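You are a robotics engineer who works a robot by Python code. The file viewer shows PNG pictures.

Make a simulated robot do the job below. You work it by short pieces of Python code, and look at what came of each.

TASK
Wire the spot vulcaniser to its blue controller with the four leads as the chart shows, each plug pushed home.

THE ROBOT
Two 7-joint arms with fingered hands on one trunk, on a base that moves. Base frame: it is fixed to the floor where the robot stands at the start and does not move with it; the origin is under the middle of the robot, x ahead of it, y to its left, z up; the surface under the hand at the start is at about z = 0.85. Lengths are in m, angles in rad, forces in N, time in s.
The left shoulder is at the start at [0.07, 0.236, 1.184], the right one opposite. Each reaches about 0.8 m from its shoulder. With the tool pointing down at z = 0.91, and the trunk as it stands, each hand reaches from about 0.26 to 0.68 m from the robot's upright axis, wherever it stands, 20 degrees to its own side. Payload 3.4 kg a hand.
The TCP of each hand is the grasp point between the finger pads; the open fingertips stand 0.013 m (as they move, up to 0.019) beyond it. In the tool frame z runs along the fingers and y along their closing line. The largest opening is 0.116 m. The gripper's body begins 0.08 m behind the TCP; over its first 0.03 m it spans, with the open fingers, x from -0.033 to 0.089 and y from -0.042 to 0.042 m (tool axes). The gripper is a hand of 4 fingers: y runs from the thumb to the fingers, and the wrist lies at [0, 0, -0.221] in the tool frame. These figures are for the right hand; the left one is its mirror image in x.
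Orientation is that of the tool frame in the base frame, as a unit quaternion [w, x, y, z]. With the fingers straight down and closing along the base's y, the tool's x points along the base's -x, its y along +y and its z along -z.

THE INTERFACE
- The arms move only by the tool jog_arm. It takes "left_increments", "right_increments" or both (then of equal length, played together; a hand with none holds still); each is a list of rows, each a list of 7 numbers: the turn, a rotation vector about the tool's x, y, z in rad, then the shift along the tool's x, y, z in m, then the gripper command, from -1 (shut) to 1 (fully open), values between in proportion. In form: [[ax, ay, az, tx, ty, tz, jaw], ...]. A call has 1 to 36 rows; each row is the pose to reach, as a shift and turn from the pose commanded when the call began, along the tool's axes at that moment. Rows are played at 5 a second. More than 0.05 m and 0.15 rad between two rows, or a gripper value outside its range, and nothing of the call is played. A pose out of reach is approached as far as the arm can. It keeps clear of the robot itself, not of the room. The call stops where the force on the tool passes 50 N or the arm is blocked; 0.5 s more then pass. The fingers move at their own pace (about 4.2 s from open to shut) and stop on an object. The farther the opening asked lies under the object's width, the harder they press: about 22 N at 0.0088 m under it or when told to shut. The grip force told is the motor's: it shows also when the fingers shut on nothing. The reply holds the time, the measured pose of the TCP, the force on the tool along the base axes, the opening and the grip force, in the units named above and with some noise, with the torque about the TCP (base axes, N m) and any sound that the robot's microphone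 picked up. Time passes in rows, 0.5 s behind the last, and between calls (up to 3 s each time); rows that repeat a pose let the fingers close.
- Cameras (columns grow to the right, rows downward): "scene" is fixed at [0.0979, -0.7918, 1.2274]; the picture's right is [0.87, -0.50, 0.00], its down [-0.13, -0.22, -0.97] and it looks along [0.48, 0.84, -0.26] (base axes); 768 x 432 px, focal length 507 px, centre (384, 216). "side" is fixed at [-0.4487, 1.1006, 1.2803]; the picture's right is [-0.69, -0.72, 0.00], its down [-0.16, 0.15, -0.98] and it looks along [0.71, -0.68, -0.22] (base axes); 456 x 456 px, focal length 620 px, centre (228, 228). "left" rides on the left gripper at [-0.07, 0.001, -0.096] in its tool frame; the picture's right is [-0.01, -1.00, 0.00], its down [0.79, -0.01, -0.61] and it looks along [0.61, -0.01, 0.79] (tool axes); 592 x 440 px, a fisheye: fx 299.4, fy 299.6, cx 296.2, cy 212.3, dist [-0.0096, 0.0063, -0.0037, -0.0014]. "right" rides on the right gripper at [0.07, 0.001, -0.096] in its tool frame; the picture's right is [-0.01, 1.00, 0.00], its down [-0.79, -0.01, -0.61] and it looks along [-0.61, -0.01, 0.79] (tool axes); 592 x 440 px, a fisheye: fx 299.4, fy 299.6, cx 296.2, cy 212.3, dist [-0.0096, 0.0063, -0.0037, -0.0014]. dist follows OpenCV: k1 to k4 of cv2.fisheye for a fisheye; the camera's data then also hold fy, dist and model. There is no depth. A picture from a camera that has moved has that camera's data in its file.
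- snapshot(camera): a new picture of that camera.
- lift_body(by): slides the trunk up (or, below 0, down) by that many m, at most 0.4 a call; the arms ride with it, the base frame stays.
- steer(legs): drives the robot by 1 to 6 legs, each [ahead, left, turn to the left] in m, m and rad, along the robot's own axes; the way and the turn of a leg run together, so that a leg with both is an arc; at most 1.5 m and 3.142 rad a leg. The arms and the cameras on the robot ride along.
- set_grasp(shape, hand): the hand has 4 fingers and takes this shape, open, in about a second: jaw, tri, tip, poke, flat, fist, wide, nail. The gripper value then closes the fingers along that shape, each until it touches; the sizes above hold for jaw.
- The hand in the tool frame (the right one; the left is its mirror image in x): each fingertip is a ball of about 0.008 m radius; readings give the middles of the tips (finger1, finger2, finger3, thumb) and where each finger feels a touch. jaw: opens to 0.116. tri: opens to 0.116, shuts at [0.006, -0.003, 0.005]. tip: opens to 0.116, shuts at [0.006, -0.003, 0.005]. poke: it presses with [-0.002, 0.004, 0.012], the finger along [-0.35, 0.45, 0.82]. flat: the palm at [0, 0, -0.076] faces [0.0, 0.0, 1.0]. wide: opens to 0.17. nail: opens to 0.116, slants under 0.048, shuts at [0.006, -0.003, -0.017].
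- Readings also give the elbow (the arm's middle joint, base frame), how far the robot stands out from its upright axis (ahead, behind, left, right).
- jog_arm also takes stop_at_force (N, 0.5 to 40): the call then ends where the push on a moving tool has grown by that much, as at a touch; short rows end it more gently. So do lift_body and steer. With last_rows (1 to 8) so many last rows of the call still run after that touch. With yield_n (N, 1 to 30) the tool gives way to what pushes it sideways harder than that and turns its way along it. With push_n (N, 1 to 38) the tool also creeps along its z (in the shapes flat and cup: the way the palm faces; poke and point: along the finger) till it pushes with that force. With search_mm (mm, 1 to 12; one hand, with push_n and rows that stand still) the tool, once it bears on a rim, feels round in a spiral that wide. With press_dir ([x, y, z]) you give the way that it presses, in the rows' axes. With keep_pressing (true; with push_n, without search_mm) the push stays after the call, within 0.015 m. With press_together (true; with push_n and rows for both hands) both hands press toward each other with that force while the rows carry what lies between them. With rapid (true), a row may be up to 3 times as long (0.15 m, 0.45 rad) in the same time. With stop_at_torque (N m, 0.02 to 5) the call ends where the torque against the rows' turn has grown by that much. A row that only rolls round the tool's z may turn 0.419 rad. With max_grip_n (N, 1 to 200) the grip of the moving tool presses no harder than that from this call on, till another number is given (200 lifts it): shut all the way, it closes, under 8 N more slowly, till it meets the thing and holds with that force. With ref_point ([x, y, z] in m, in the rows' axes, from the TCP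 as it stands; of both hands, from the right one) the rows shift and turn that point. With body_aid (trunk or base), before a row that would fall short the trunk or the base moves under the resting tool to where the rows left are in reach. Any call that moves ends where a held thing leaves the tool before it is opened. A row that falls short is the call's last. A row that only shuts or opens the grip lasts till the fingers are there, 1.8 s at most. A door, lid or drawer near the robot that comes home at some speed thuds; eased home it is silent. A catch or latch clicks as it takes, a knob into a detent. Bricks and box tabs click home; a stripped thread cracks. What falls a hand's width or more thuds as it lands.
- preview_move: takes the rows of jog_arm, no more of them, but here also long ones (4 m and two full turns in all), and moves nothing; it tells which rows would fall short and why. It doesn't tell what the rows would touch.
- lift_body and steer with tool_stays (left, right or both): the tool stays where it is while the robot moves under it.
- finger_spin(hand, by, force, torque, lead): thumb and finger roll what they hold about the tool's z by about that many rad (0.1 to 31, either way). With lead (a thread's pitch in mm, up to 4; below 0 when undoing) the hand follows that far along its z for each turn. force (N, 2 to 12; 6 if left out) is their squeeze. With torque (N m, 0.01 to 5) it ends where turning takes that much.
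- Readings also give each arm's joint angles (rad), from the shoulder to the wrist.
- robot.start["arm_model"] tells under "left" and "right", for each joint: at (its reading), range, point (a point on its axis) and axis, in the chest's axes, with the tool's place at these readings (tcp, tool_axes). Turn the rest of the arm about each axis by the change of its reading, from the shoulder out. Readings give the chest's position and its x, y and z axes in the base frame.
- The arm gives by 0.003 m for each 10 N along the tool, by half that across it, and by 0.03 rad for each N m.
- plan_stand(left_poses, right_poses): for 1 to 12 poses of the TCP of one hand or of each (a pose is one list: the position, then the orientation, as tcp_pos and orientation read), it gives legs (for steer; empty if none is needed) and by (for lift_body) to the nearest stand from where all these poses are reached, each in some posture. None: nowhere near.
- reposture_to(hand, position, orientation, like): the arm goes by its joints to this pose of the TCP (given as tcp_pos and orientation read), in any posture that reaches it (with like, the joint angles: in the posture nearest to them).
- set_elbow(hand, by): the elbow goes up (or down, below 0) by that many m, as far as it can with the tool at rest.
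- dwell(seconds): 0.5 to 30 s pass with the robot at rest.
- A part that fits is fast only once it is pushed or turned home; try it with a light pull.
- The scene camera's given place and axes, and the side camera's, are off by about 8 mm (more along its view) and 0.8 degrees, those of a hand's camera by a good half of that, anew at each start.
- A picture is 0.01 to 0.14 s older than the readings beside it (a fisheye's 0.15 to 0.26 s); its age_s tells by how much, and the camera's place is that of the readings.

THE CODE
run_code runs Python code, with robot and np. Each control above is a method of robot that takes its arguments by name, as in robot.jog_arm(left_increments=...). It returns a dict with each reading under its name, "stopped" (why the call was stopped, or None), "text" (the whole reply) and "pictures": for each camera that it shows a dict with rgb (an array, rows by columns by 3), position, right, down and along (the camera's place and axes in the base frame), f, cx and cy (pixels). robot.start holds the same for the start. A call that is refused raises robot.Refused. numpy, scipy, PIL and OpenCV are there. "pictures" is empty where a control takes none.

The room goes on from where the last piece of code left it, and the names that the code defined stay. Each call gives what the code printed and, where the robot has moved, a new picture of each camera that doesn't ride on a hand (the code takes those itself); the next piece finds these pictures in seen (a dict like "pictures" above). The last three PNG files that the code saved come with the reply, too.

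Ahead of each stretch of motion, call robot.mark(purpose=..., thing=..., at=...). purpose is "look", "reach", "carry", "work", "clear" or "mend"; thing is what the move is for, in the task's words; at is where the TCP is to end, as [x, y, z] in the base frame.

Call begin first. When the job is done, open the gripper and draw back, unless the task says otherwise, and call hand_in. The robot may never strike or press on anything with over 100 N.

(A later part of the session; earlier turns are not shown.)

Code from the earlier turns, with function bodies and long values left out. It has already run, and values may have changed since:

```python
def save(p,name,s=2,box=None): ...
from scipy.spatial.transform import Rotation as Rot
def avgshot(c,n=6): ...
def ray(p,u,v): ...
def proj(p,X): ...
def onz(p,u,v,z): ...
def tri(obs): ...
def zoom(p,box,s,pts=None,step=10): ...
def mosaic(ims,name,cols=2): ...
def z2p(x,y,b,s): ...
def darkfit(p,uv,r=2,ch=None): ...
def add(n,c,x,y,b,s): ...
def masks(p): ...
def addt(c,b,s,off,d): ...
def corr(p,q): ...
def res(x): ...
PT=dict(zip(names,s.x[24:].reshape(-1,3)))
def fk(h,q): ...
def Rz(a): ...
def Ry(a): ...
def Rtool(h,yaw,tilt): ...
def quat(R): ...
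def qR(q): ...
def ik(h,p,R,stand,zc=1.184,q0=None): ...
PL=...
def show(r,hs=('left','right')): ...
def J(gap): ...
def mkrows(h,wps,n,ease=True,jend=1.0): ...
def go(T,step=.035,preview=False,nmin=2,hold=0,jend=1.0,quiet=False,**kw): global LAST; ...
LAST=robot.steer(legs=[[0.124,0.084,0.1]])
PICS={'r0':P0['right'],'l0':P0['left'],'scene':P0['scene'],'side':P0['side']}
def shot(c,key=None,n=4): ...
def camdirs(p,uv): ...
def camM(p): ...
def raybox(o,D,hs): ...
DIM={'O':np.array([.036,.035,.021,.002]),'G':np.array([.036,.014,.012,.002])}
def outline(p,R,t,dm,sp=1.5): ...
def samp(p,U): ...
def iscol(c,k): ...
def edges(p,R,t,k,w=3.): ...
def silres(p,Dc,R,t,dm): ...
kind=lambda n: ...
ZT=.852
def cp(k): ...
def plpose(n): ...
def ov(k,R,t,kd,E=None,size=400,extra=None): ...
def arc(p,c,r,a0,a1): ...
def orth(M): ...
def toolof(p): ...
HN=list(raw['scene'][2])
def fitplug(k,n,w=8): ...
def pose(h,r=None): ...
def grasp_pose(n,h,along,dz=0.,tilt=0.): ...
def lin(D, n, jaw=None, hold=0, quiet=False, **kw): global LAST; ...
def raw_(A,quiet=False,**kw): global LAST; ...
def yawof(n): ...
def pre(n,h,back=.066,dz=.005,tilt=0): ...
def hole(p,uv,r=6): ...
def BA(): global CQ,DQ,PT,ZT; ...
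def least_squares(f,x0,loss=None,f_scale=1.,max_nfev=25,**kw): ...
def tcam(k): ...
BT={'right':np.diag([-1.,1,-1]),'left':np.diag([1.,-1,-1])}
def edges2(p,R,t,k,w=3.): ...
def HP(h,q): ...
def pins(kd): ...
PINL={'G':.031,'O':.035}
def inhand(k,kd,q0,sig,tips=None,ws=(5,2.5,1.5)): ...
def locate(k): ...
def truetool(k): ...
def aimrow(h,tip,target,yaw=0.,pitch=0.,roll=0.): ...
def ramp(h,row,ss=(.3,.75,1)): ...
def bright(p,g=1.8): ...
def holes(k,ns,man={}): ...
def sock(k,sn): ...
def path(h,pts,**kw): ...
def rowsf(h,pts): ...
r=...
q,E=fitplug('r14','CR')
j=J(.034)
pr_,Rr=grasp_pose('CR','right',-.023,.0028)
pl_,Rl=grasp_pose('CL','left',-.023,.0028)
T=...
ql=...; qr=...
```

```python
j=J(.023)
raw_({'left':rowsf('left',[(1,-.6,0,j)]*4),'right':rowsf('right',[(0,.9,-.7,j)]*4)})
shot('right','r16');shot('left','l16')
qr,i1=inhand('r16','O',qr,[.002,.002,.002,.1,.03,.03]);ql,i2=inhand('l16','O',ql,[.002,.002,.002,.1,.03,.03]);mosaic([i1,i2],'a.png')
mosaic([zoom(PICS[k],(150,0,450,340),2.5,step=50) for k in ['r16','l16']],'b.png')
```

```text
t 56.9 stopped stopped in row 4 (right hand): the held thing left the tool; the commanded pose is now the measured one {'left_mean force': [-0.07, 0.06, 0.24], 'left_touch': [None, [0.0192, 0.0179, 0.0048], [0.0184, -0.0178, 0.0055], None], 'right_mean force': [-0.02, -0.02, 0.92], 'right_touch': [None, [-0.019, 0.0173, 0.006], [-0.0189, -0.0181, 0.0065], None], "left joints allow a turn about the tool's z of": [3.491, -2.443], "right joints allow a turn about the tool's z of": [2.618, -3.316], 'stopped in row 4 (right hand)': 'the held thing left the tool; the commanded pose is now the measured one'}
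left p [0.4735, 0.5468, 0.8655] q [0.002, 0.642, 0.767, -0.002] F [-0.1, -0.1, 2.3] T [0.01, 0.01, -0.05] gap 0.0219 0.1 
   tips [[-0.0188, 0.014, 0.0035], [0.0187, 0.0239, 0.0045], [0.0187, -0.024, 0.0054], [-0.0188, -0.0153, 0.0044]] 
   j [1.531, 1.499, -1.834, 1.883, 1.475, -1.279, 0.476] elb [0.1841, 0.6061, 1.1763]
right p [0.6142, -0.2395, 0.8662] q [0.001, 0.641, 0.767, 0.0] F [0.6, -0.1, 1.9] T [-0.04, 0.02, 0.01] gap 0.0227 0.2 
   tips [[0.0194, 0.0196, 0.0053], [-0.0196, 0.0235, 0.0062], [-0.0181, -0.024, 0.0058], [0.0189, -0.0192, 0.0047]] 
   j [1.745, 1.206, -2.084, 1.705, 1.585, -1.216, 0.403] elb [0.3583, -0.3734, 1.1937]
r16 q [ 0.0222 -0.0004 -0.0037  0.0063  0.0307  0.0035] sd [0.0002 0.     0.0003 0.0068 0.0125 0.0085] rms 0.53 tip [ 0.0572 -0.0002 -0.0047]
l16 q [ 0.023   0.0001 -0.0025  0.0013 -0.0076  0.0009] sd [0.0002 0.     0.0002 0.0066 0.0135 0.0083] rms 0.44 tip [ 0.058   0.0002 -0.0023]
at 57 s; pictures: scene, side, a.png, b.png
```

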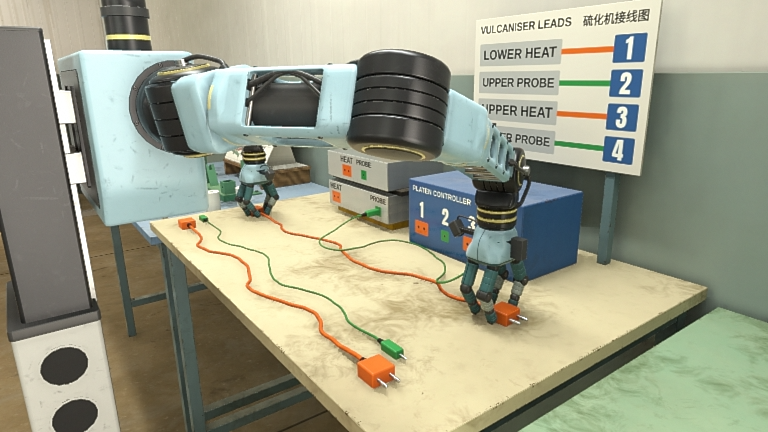

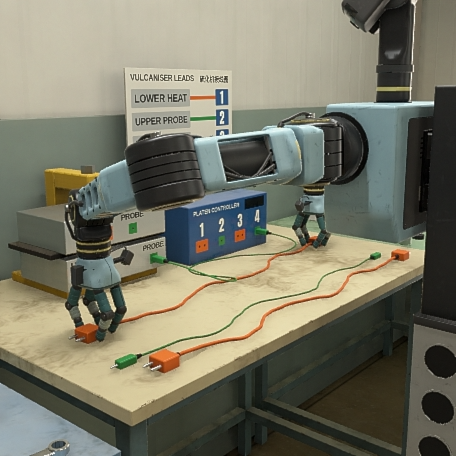

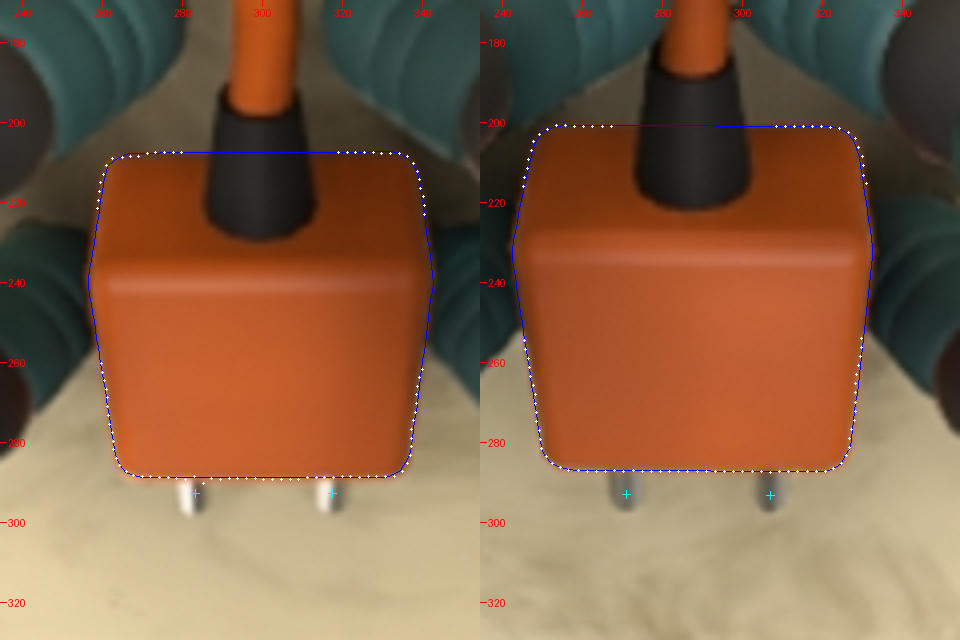

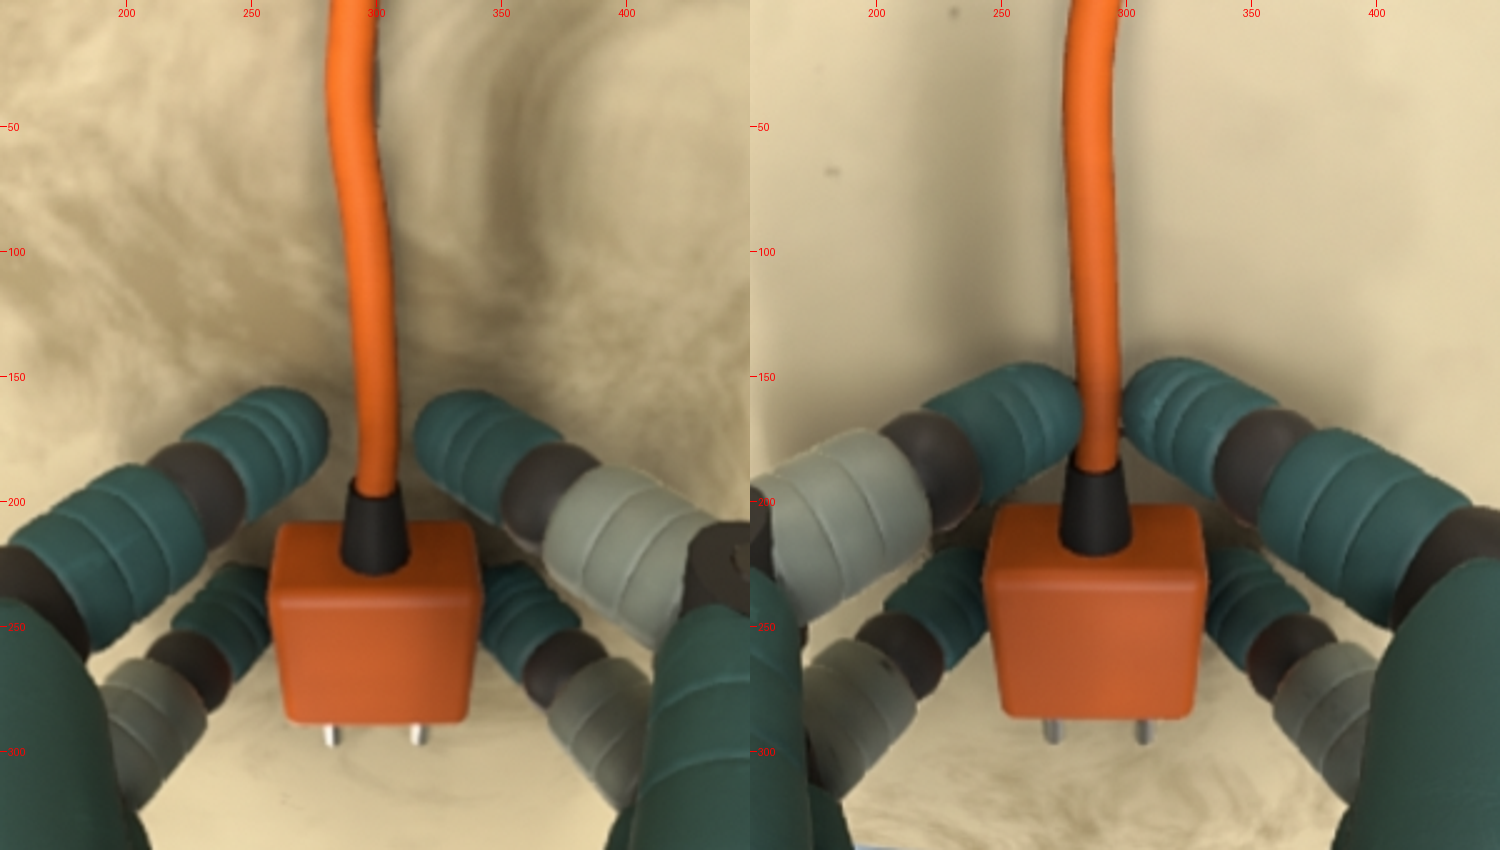

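```python
raw_({'left':rowsf('left',[(0,0,0,-1)]*3),'right':rowsf('right',[(0,0,0,-1)]*3)})
shot('right','r17');shot('left','l17')
qr,i1=inhand('r17','O',[.0233,0,-.0048,0,0,0],[.002,.002,.0004,.1,.03,.03]);ql,i2=inhand('l17','O',[.024,0,-.0036,0,0,0],[.002,.002,.0004,.1,.03,.03]);mosaic([i1,i2],'a.png')
mosaic([zoom(PICS[k],(150,0,450,340),2.5,step=50) for k in ['r17','l17']],'b.png')
T={'right':[((0.59,-0.238,0.897),Rtool('right',-1.1,0)),((0.545,-0.17,0.915),Rtool('right',-.3,0)),((0.56,-0.02,0.912),Rtool('right',.08,0)),pre('C1','right',.073)],
   'left':[((0.48,0.535,0.895),Rtool('left',1.55,0)),((0.545,0.465,0.902),Rtool('left',.45,0)),pre('LH','left',.074,.004)]}
go(T,preview=True)
```

```text
t 59.4 stopped None {'left_mean force': [-0.43, -0.11, 1.56], 'left_touch': [None, [0.0181, 0.0185, 0.0038], [0.0198, -0.018, 0.0042], [-0.0155, -0.0098, 0.0156]], 'right_mean force': [-0.24, 0.07, 1.66], 'right_touch': [None, [-0.0194, 0.0181, 0.0049], [-0.0189, -0.0182, 0.0045], None], "left joints allow a turn about the tool's z of": [3.491, -2.443], "right joints allow a turn about the tool's z of": [2.618, -3.316]}
left p [0.4736, 0.5466, 0.8654] q [0.001, 0.642, 0.767, -0.003] F [-1.2, -0.2, 1.3] T [-0.04, 0.02, -0.03] gap 0.0085 22.3 
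   tips [[-0.0195, 0.0099, 0.0049], [0.0199, 0.0231, 0.0045], [0.0194, -0.0231, 0.0037], [-0.0187, -0.0091, 0.0055]] 
   j [1.531, 1.501, -1.834, 1.883, 1.477, -1.279, 0.476] elb [0.1841, 0.6061, 1.1763]
right p [0.6139, -0.2396, 0.8662] q [0.0, 0.641, 0.767, 0.0] F [-0.2, 0.2, 0.7] T [0.03, -0.02, -0.03] gap 0.0078 22.0 
   tips [[0.0183, 0.0088, 0.0066], [-0.0188, 0.0229, 0.0035], [-0.0186, -0.0233, 0.0054], [0.0189, -0.0088, 0.0046]] 
   j [1.747, 1.21, -2.082, 1.709, 1.585, -1.216, 0.403] elb [0.3568, -0.3717, 1.1955]
r17 q [ 0.0226 -0.0002 -0.003   0.0036 -0.0139  0.0062] sd [0.0003 0.0001 0.0003 0.0073 0.015  0.0088] rms 0.65 tip [ 0.0576 -0.     -0.0025]
l17 q [ 0.0228 -0.0001 -0.0017  0.0246 -0.0224  0.0043] sd [0.0002 0.     0.0002 0.0067 0.0143 0.0087] rms 0.66 tip [ 0.0578  0.0008 -0.001 ]
25 every row is in reach
left fingertips at the last pose, as now bent (base frame): [[0.576, 0.439, 0.897], [0.615, 0.43, 0.898], [0.61, 0.476, 0.898], [0.574, 0.458, 0.896]]
right fingertips at the last pose, as now bent (base frame): [[0.614, 0.094, 0.892], [0.65, 0.112, 0.894], [0.655, 0.066, 0.893], [0.616, 0.076, 0.892]]
at 59 s; pictures: scene, side, a.png, b.png
```

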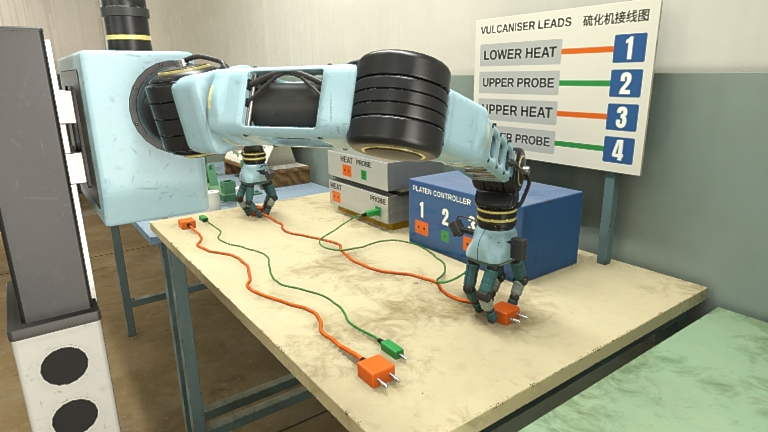

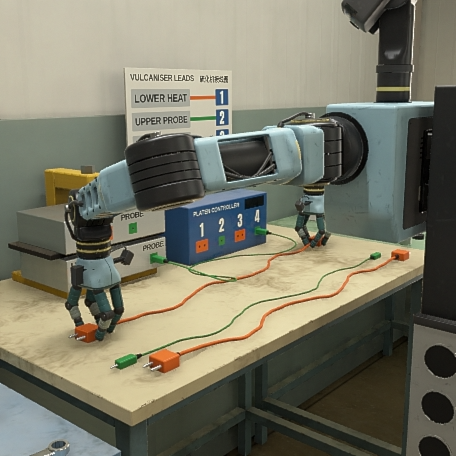

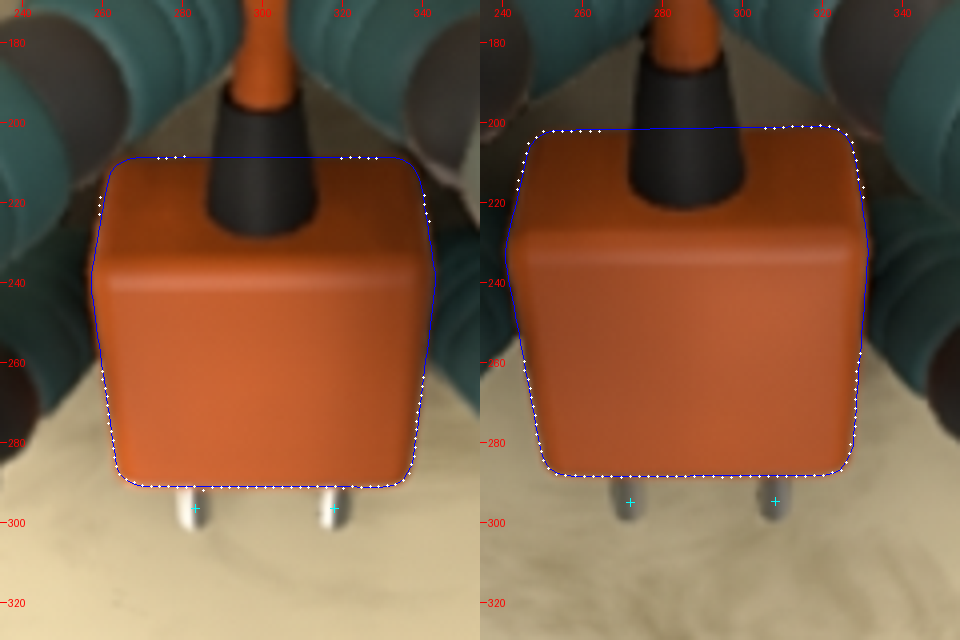

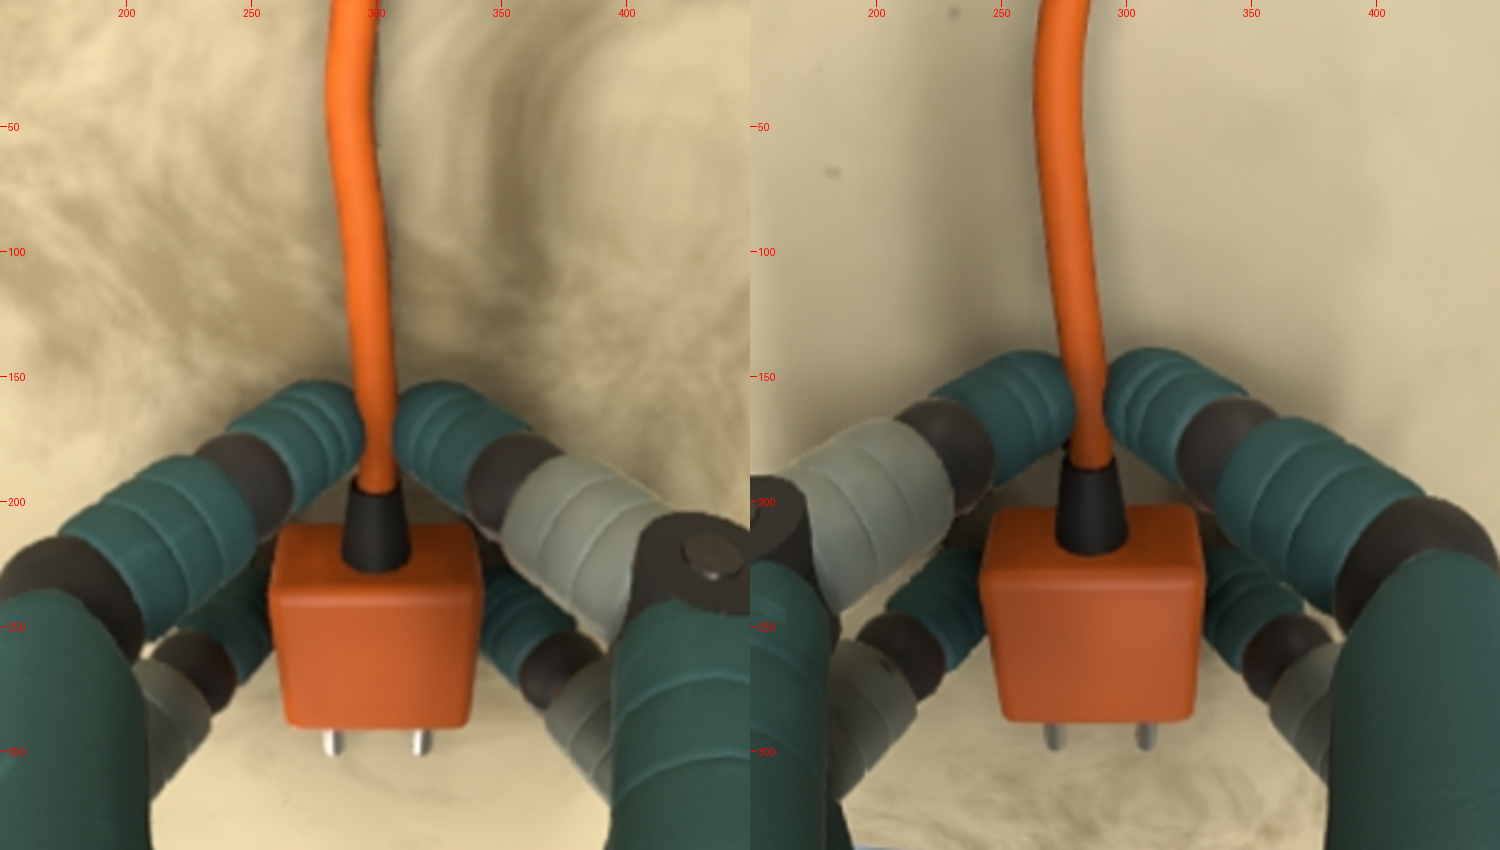

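```python
T['right'][-1]=pre('C1','right',.072,.003);T['left'][-1]=pre('LH','left',.072,.002)
robot.mark(purpose='carry',thing='orange lead to socket 1 and lower heat',at=T['right'][-1][0].tolist())
go(T,step=.038)
shot('right','r18');shot('left','l18')
mosaic([zoom(PICS[k],(0,0,592,440),1.6,proj(cp(k),np.array([PT[n] for n in HN])),50) for k in ['r18','l18']],'a.png',1)
mosaic([zoom(bright(PICS[k],1.4),(245,270,345,335),12) for k in ['r18','l18']],'b.png',1)
qr,i1=inhand('r18','O',qr,[.001,.002,.001,.1,.05,.03]);ql,i2=inhand('l18','O',ql,[.001,.002,.001,.1,.05,.03]);mosaic([i1,i2],'c.png')
```

```text
t 65.3 stopped None {'left_touch': [None, [0.0186, 0.0178, 0.0038], [0.0196, -0.0179, 0.0041], None], 'right_touch': [None, [-0.0196, 0.0177, 0.0052], [-0.0192, -0.0184, 0.0043], None], "left joints allow a turn about the tool's z of": [1.92, -4.014], "right joints allow a turn about the tool's z of": [3.491, -2.443]}
right p [0.6362, 0.0864, 0.8967] q [-0.001, -0.047, 0.999, -0.001] F [0.0, 0.5, -0.8] T [-0.01, 0.02, 0.01] gap 0.0078 21.9 
   tips [[0.0183, 0.0088, 0.0066], [-0.0188, 0.0229, 0.0035], [-0.0186, -0.0233, 0.0054], [0.0189, -0.0088, 0.0046]] 
   j [1.644, 0.314, -1.881, 1.388, 1.693, -1.304, -0.52] elb [0.4854, -0.1707, 1.1953]
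left p [0.5972, 0.4507, 0.8977] q [0.001, 0.999, 0.052, 0.002] F [-0.4, 0.2, -0.3] T [0.02, 0.01, 0.04] gap 0.0086 22.2 
   tips [[-0.0195, 0.0099, 0.0049], [0.0199, 0.0231, 0.0045], [0.0197, -0.0225, 0.0048], [-0.0194, -0.007, 0.0065]] 
   j [1.55, 1.005, -1.738, 1.58, 1.557, -1.382, -0.988] elb [0.3173, 0.562, 1.177]
r18 q [ 0.0234 -0.0003 -0.0038  0.0063 -0.0404  0.0032] sd [0.0003 0.0001 0.0003 0.0074 0.0179 0.0091] rms 0.35 tip [ 0.0584 -0.0001 -0.0024]
l18 q [ 0.0235 -0.0001 -0.0024  0.0166 -0.0116 -0.0067] sd [0.0002 0.0001 0.0003 0.0071 0.015  0.0089] rms 0.58 tip [ 0.0585  0.0004 -0.002 ]
at 65 s; pictures: scene, side, a.png, b.png, c.png
```

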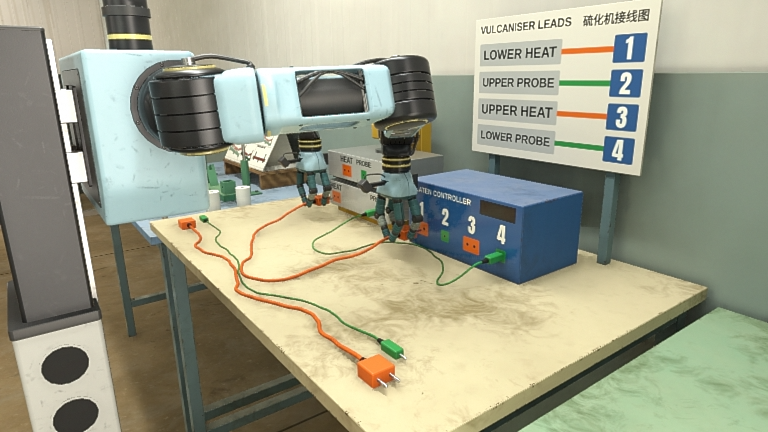

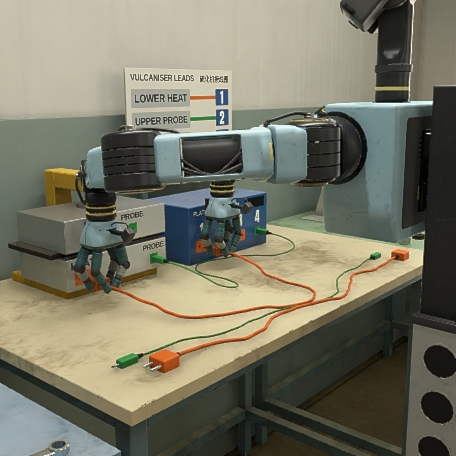

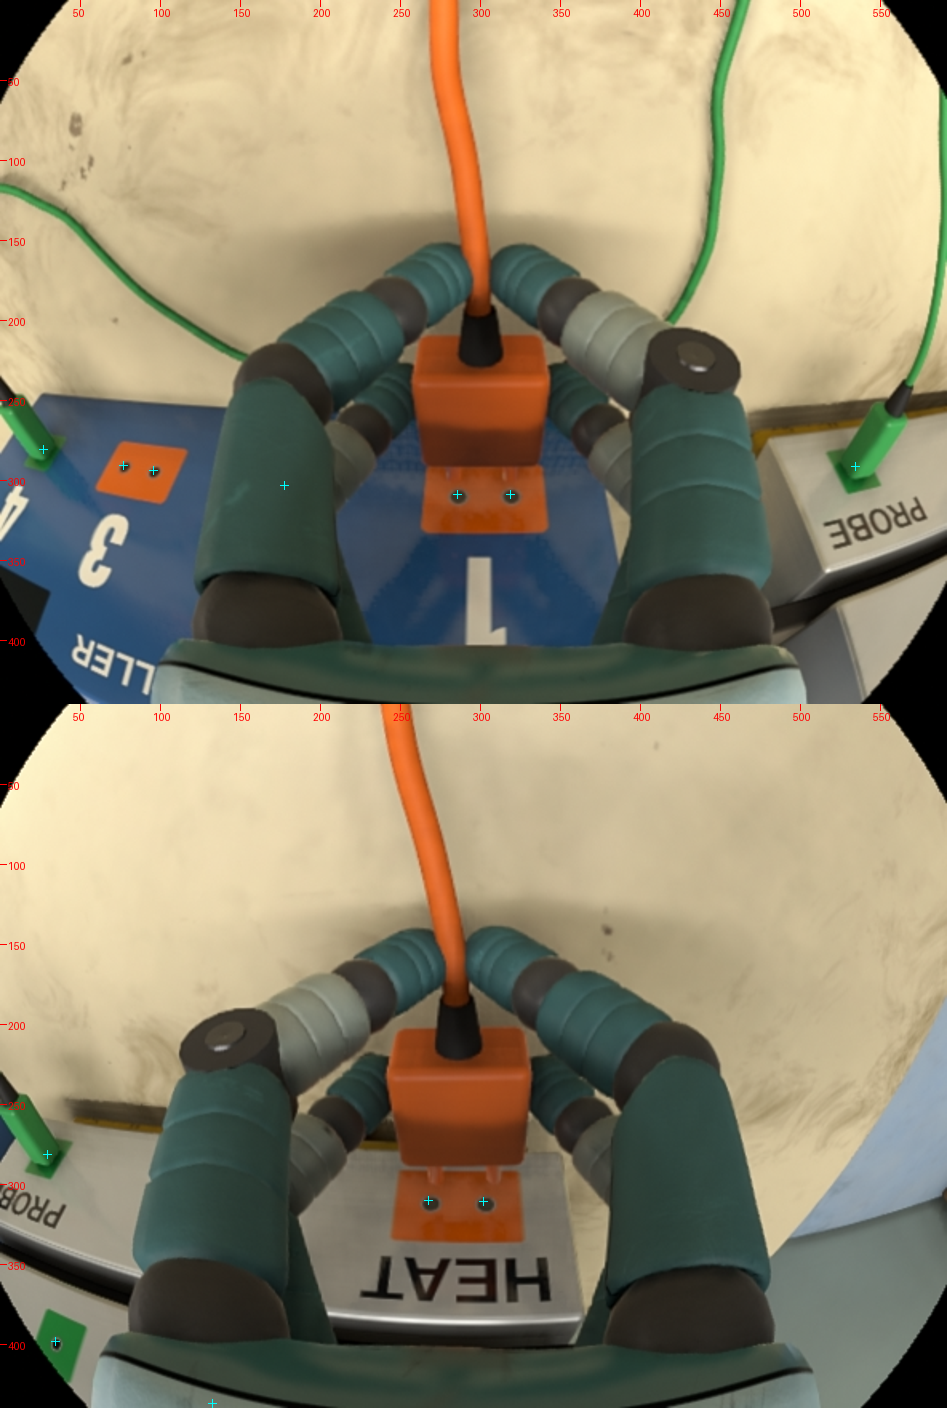

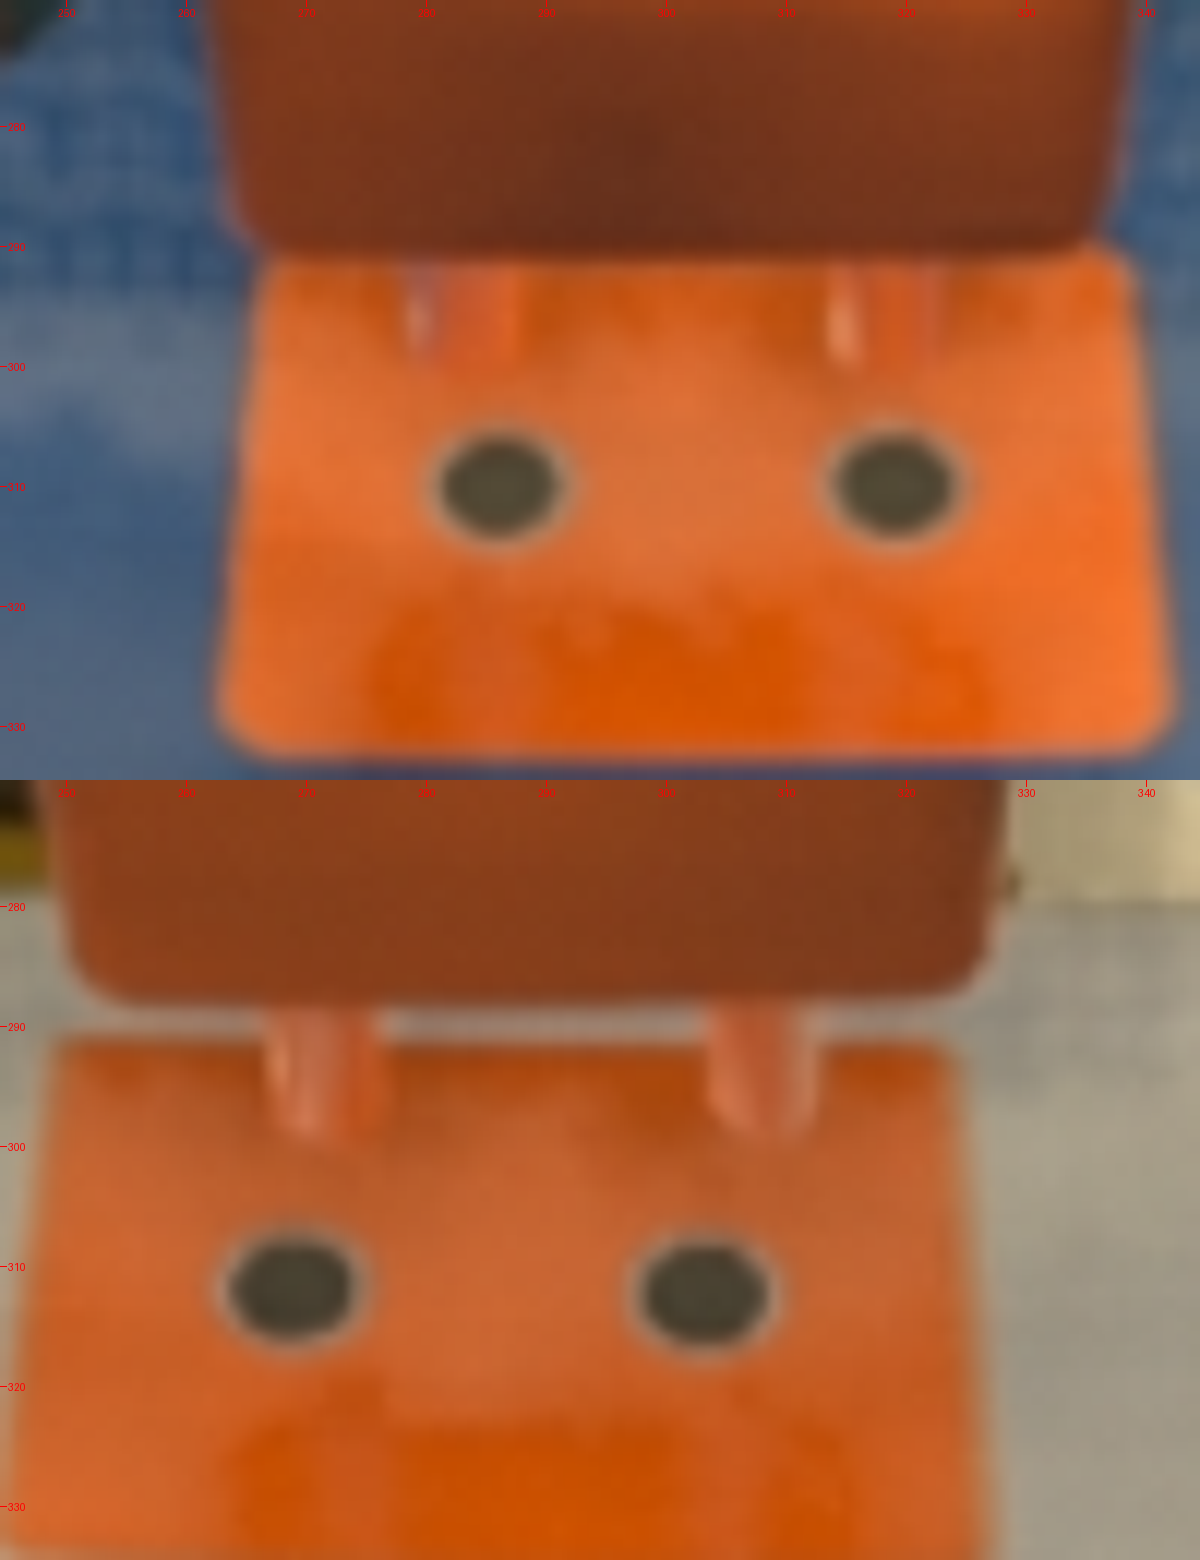

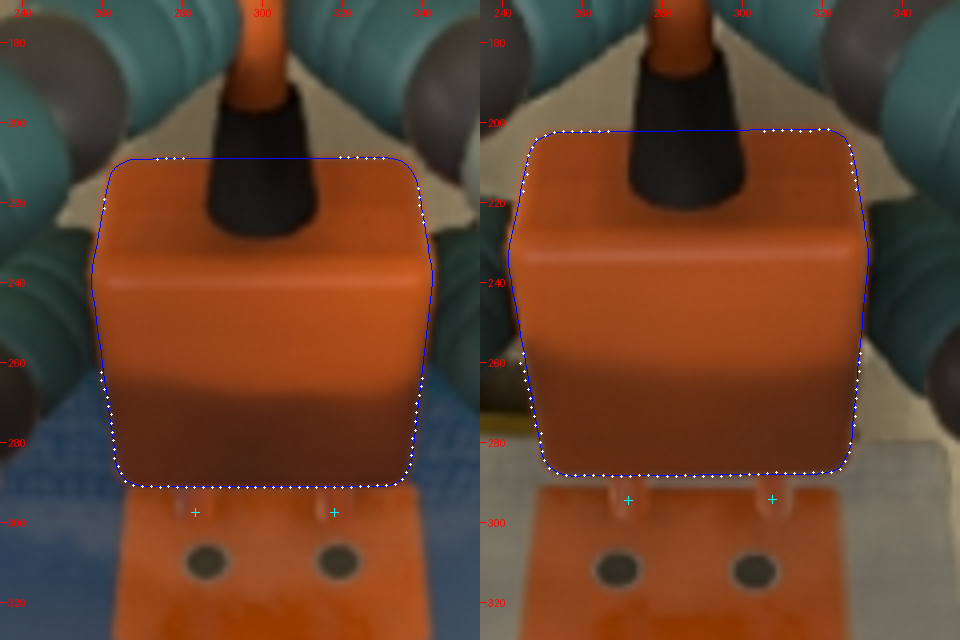

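```python
holes('r18',['C1a','C1b','C3a','C3b']);holes('l18',['LHa','LHb','UP'])
def tipof(q,kd): return q[:3]+Rot.from_euler('ZYX',q[3:]).apply([PINL[kd],0,0])
qr,_=inhand('r18','O',[.0233,0,-.004,0,-.05,0],[.0005,.002,.0005,.1,.02,.03],[(283,297.6),(318.3,297.5)][::-1])
ql,_=inhand('l18','O',[.024,0,-.003,0,-.04,0],[.0005,.002,.0005,.1,.02,.03],[(271.6,295.6),(308.1,295.4)][::-1])
A={}
for h,k,q,sn in [('right','r18',qr,'C1'),('left','l18',ql,'LH')]:
    s,e=sock(k,sn);A[h]=ramp(h,aimrow(h,tipof(q,'O'),s-[.0055,0,0],yaw=e[0]-q[3],pitch=min(.025,e[1]-q[4]),roll=e[2]-q[5]))
robot.mark(purpose='carry',thing='orange plugs to socket 1 and lower heat',at=pre('C1','right',.064,.003)[0].tolist())
raw_(A)
shot('right','r19');shot('left','l19')
mosaic([zoom(bright(PICS[k],1.4),(245,275,345,325),12) for k in ['r19','l19']],'b.png',1)
holes('r19',['C3a','C3b']);sock('r19','C1');holes('l19',['UP']);sock('l19','LH')
```

```text
r18 dq [-0.0002 -0.0011 -0.0005  0.0003 -0.0005  0.0001] res [-0.  -0.   0.1  0.  -0.1  0.   0.  -0. ]
l18 dq [-0.0008 -0.0009  0.0006  0.0006 -0.0005 -0.0005] res [-0. -0. -0. -0.  0.  0.]
r18 q [ 0.0235 -0.0003 -0.0039  0.0053 -0.0444  0.0016] sd [0.0002 0.0001 0.0002 0.0036 0.0076 0.0063] rms 0.39 tip [ 0.0584 -0.0001 -0.0023]
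l18 q [ 0.0239 -0.0001 -0.0028  0.0181 -0.0374 -0.0067] sd [0.0002 0.     0.0002 0.0032 0.0073 0.0059] rms 0.55 tip [ 0.0588  0.0005 -0.0015]
socket [ 0.0695  0.001  -0.0014] ypr [ 0.0075 -0.0036  0.0025]
socket [ 0.0719 -0.0017  0.0006] ypr [-0.0027  0.0006  0.0036]
t 66.7 stopped None {'left_touch': [None, [0.0183, 0.0178, 0.0045], [0.0188, -0.0182, 0.0038], None], 'right_touch': [None, [-0.0198, 0.0177, 0.0052], [-0.0187, -0.0179, 0.0045], None], "left joints allow a turn about the tool's z of": [1.92, -4.014], "right joints allow a turn about the tool's z of": [3.665, -2.443]}
right p [0.6394, 0.0882, 0.8992] q [-0.011, -0.052, 0.999, -0.002] F [-0.1, 0.2, -0.2] T [0.01, -0.03, 0.01] gap 0.0078 21.5 
   tips [[0.0183, 0.0088, 0.0066], [-0.0188, 0.0229, 0.0035], [-0.0186, -0.0233, 0.0054], [0.0189, -0.0088, 0.0046]] 
   j [1.635, 0.295, -1.869, 1.337, 1.716, -1.326, -0.562] elb [0.4838, -0.1635, 1.1935]
left p [0.6027, 0.4518, 0.9032] q [-0.006, 0.999, 0.042, -0.013] F [0.0, 0.5, -0.1] T [0.0, -0.01, 0.06] gap 0.0086 22.2 
   tips [[-0.0195, 0.0099, 0.0049], [0.0199, 0.0231, 0.0045], [0.0197, -0.0225, 0.0048], [-0.0194, -0.007, 0.0065]] 
   j [1.557, 0.958, -1.733, 1.52, 1.573, -1.422, -1.025] elb [0.3247, 0.5568, 1.1771]
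r19 dq [ 0.0003 -0.0005  0.0006  0.0003  0.0004  0.0002] res [-0.   0.   0.1 -0. ]
socket [ 0.0652 -0.0005 -0.0019] ypr [ 0.0005 -0.0224  0.0032]
l19 dq [-0.0007 -0.     -0.0016 -0.0003 -0.0006  0.0002] res [-0.  0.]
socket [ 0.065   0.0024 -0.0029] ypr [ 0.02   -0.025  -0.0131]
at 67 s; pictures: scene, side, b.png
```

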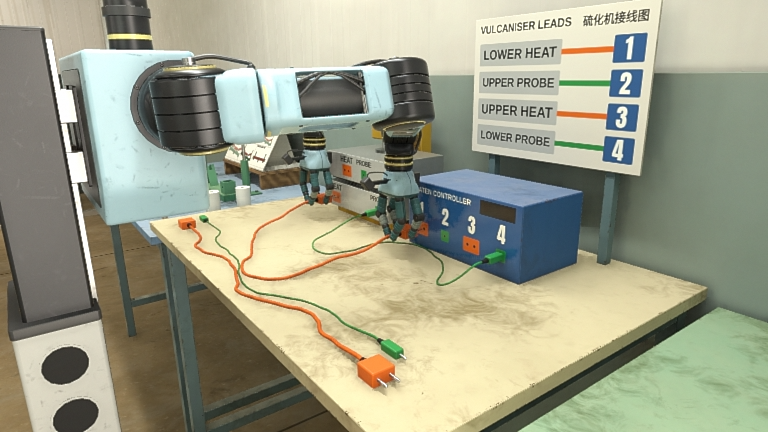

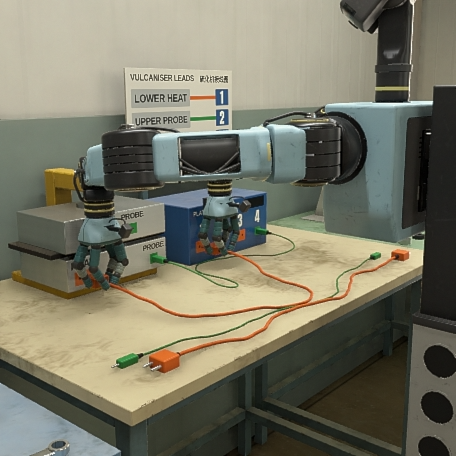

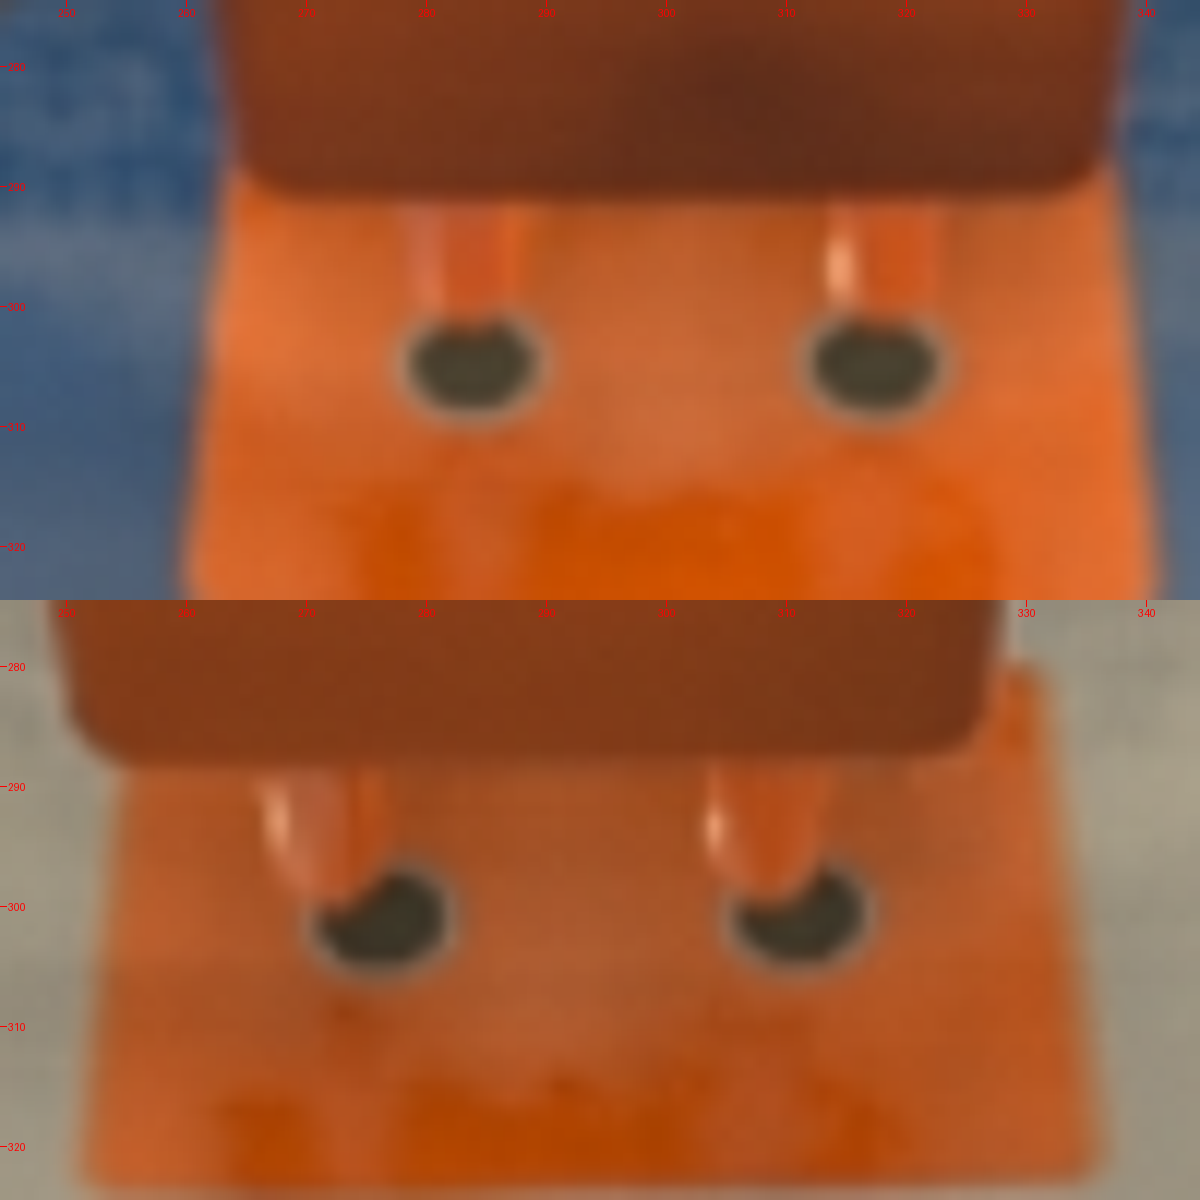

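```python
holes('r19',['C3a','C3b'],{'C1b':(283.8,304.8),'C1a':(317.5,304.8)});sr,er=sock('r19','C1')
holes('l19',['UP'],{'LHb':(276.2,301.2),'LHa':(311,300.8)});sl,el=sock('l19','LH')
def lead(h,s,e,tip,xs):
    o=(s-tip)*1000;return rowsf(h,[(x,(o[1]+e[0]*(x-o[0]))*(.8 if i==0 else 1),(o[2]-e[1]*(x-o[0]))*(.8 if i==0 else 1)) for i,x in enumerate(xs)])
def along(h,e,xs,dz=0,dy=0): return rowsf(h,[(x,e[0]*x+dy,-e[1]*x+dz) for x in xs])
robot.mark(purpose='work',thing='orange plugs into socket 1 and lower heat',at=pre('C1','right',.041,.004)[0].tolist())
xs=[.7,1.8,3.5,5.5,8,10.5]
r=raw_({'right':lead('right',sr,er,tipof(qr,'O'),xs),'left':lead('left',sl,el,tipof(ql,'O'),xs)},stop_at_force=5)
shot('right','r20');shot('left','l20')
mosaic([zoom(bright(PICS[k],1.4),(245,265,345,315),12) for k in ['r20','l20']],'a.png',1)
holes('r20',['C3a','C3b']);sr,er=sock('r20','C1');holes('l20',['UP']);sl,el=sock('l20','LH')
if not r['stopped'] and sr[0]<.057 and sl[0]<.058:
    D=(sr[0]-.0405)*1000+6
    r=raw_({'right':along('right',er,list(np.linspace(0,D,8)[1:])+[D],dz=.5)},stop_at_force=25)
    shot('right','r21');holes('r21',['C3a','C3b']);sock('r21','C1');zoom(bright(PICS['r21'],1.4),(235,190,365,320),7).save('b.png')
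```

```text
r19 dq [-0.0001 -0.0002  0.001   0.0002  0.0005  0.0012] res [-0.  -0.   0.1 -0.   0.1  0.  -0.1  0. ]
socket [ 0.0647 -0.0001 -0.0018] ypr [ 0.0013 -0.0223  0.0025]
l19 dq [-0.0008 -0.0004 -0.0015  0.0004 -0.0017 -0.0022] res [-0.   0.1 -0.1  0.   0.  -0.1]
socket [ 0.0653  0.0025 -0.0025] ypr [ 0.0188 -0.0257 -0.0107]
t 68.4 stopped None {'left_touch': [None, [0.0182, 0.0176, 0.004], [0.0189, -0.0182, 0.004], None], 'right_touch': [None, [-0.0194, 0.0183, 0.0039], [-0.0195, -0.0181, 0.0047], None], "left joints allow a turn about the tool's z of": [1.92, -4.014], "right joints allow a turn about the tool's z of": [3.665, -2.269]}
right p [0.65, 0.0892, 0.8996] q [-0.012, -0.052, 0.999, -0.002] F [-0.8, -0.7, -1.4] T [0.0, 0.06, -0.04] gap 0.0078 21.9 
   tips [[0.0198, 0.0091, 0.0043], [-0.0185, 0.0215, 0.0039], [-0.0186, -0.0233, 0.0054], [0.0189, -0.0088, 0.0046]] 
   j [1.623, 0.269, -1.861, 1.269, 1.721, -1.337, -0.602] elb [0.4888, -0.1585, 1.1927]
left p [0.6123, 0.4538, 0.9026] q [-0.005, 0.999, 0.041, -0.015] F [-1.6, -1.0, -2.7] T [-0.08, 0.14, -0.05] gap 0.0086 21.9 
   tips [[-0.0195, 0.0099, 0.0049], [0.0199, 0.0231, 0.0045], [0.0197, -0.0225, 0.0048], [-0.0194, -0.007, 0.0065]] 
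   j [1.548, 0.922, -1.726, 1.452, 1.581, -1.428, -1.058] elb [0.3316, 0.5507, 1.1786]
r20 dq [-0.0009 -0.0024 -0.0002  0.0005 -0.0003  0.0006] res [-0.1  0.   0.  -0. ]
socket [ 0.0558 -0.0005 -0.0019] ypr [-0.0016 -0.0243  0.0021]
l20 dq [ 0.0002 -0.0009  0.0038  0.0005  0.0005  0.0002] res [ 0. -0.]
socket [0.0527 0.0006 0.0018] ypr [ 0.0194 -0.028  -0.0105]
t 70.4 stopped None {'left_touch': [None, [0.0181, 0.0187, 0.0038], [0.0183, -0.0183, 0.0041], None], 'right_touch': [None, [-0.018, 0.0179, 0.0055], [-0.0186, -0.0187, 0.0049], None], "right joints allow a turn about the tool's z of": [3.665, -2.269], 'heard': 'snap'}
right p [0.6649, 0.0905, 0.8992] q [-0.014, -0.052, 0.999, -0.003] F [-18.0, -2.5, 0.1] T [0.0, 0.11, -0.07] gap 0.0078 22.1 
   tips [[0.0198, 0.0091, 0.0043], [-0.0187, 0.0225, 0.0048], [-0.0186, -0.0233, 0.0054], [0.0189, -0.0088, 0.0046]] 
   j [1.597, 0.213, -1.845, 1.131, 1.733, -1.361, -0.681] elb [0.4858, -0.1455, 1.1861]
r21 dq [-0.0001 -0.0013  0.0001  0.0004  0.0001  0.0004] res [-0.  0.  0. -0.]
socket [ 0.0397 -0.0002 -0.0023] ypr [-0.0021 -0.0312  0.0027]
at 71 s; pictures: scene, side, a.png, b.png
```

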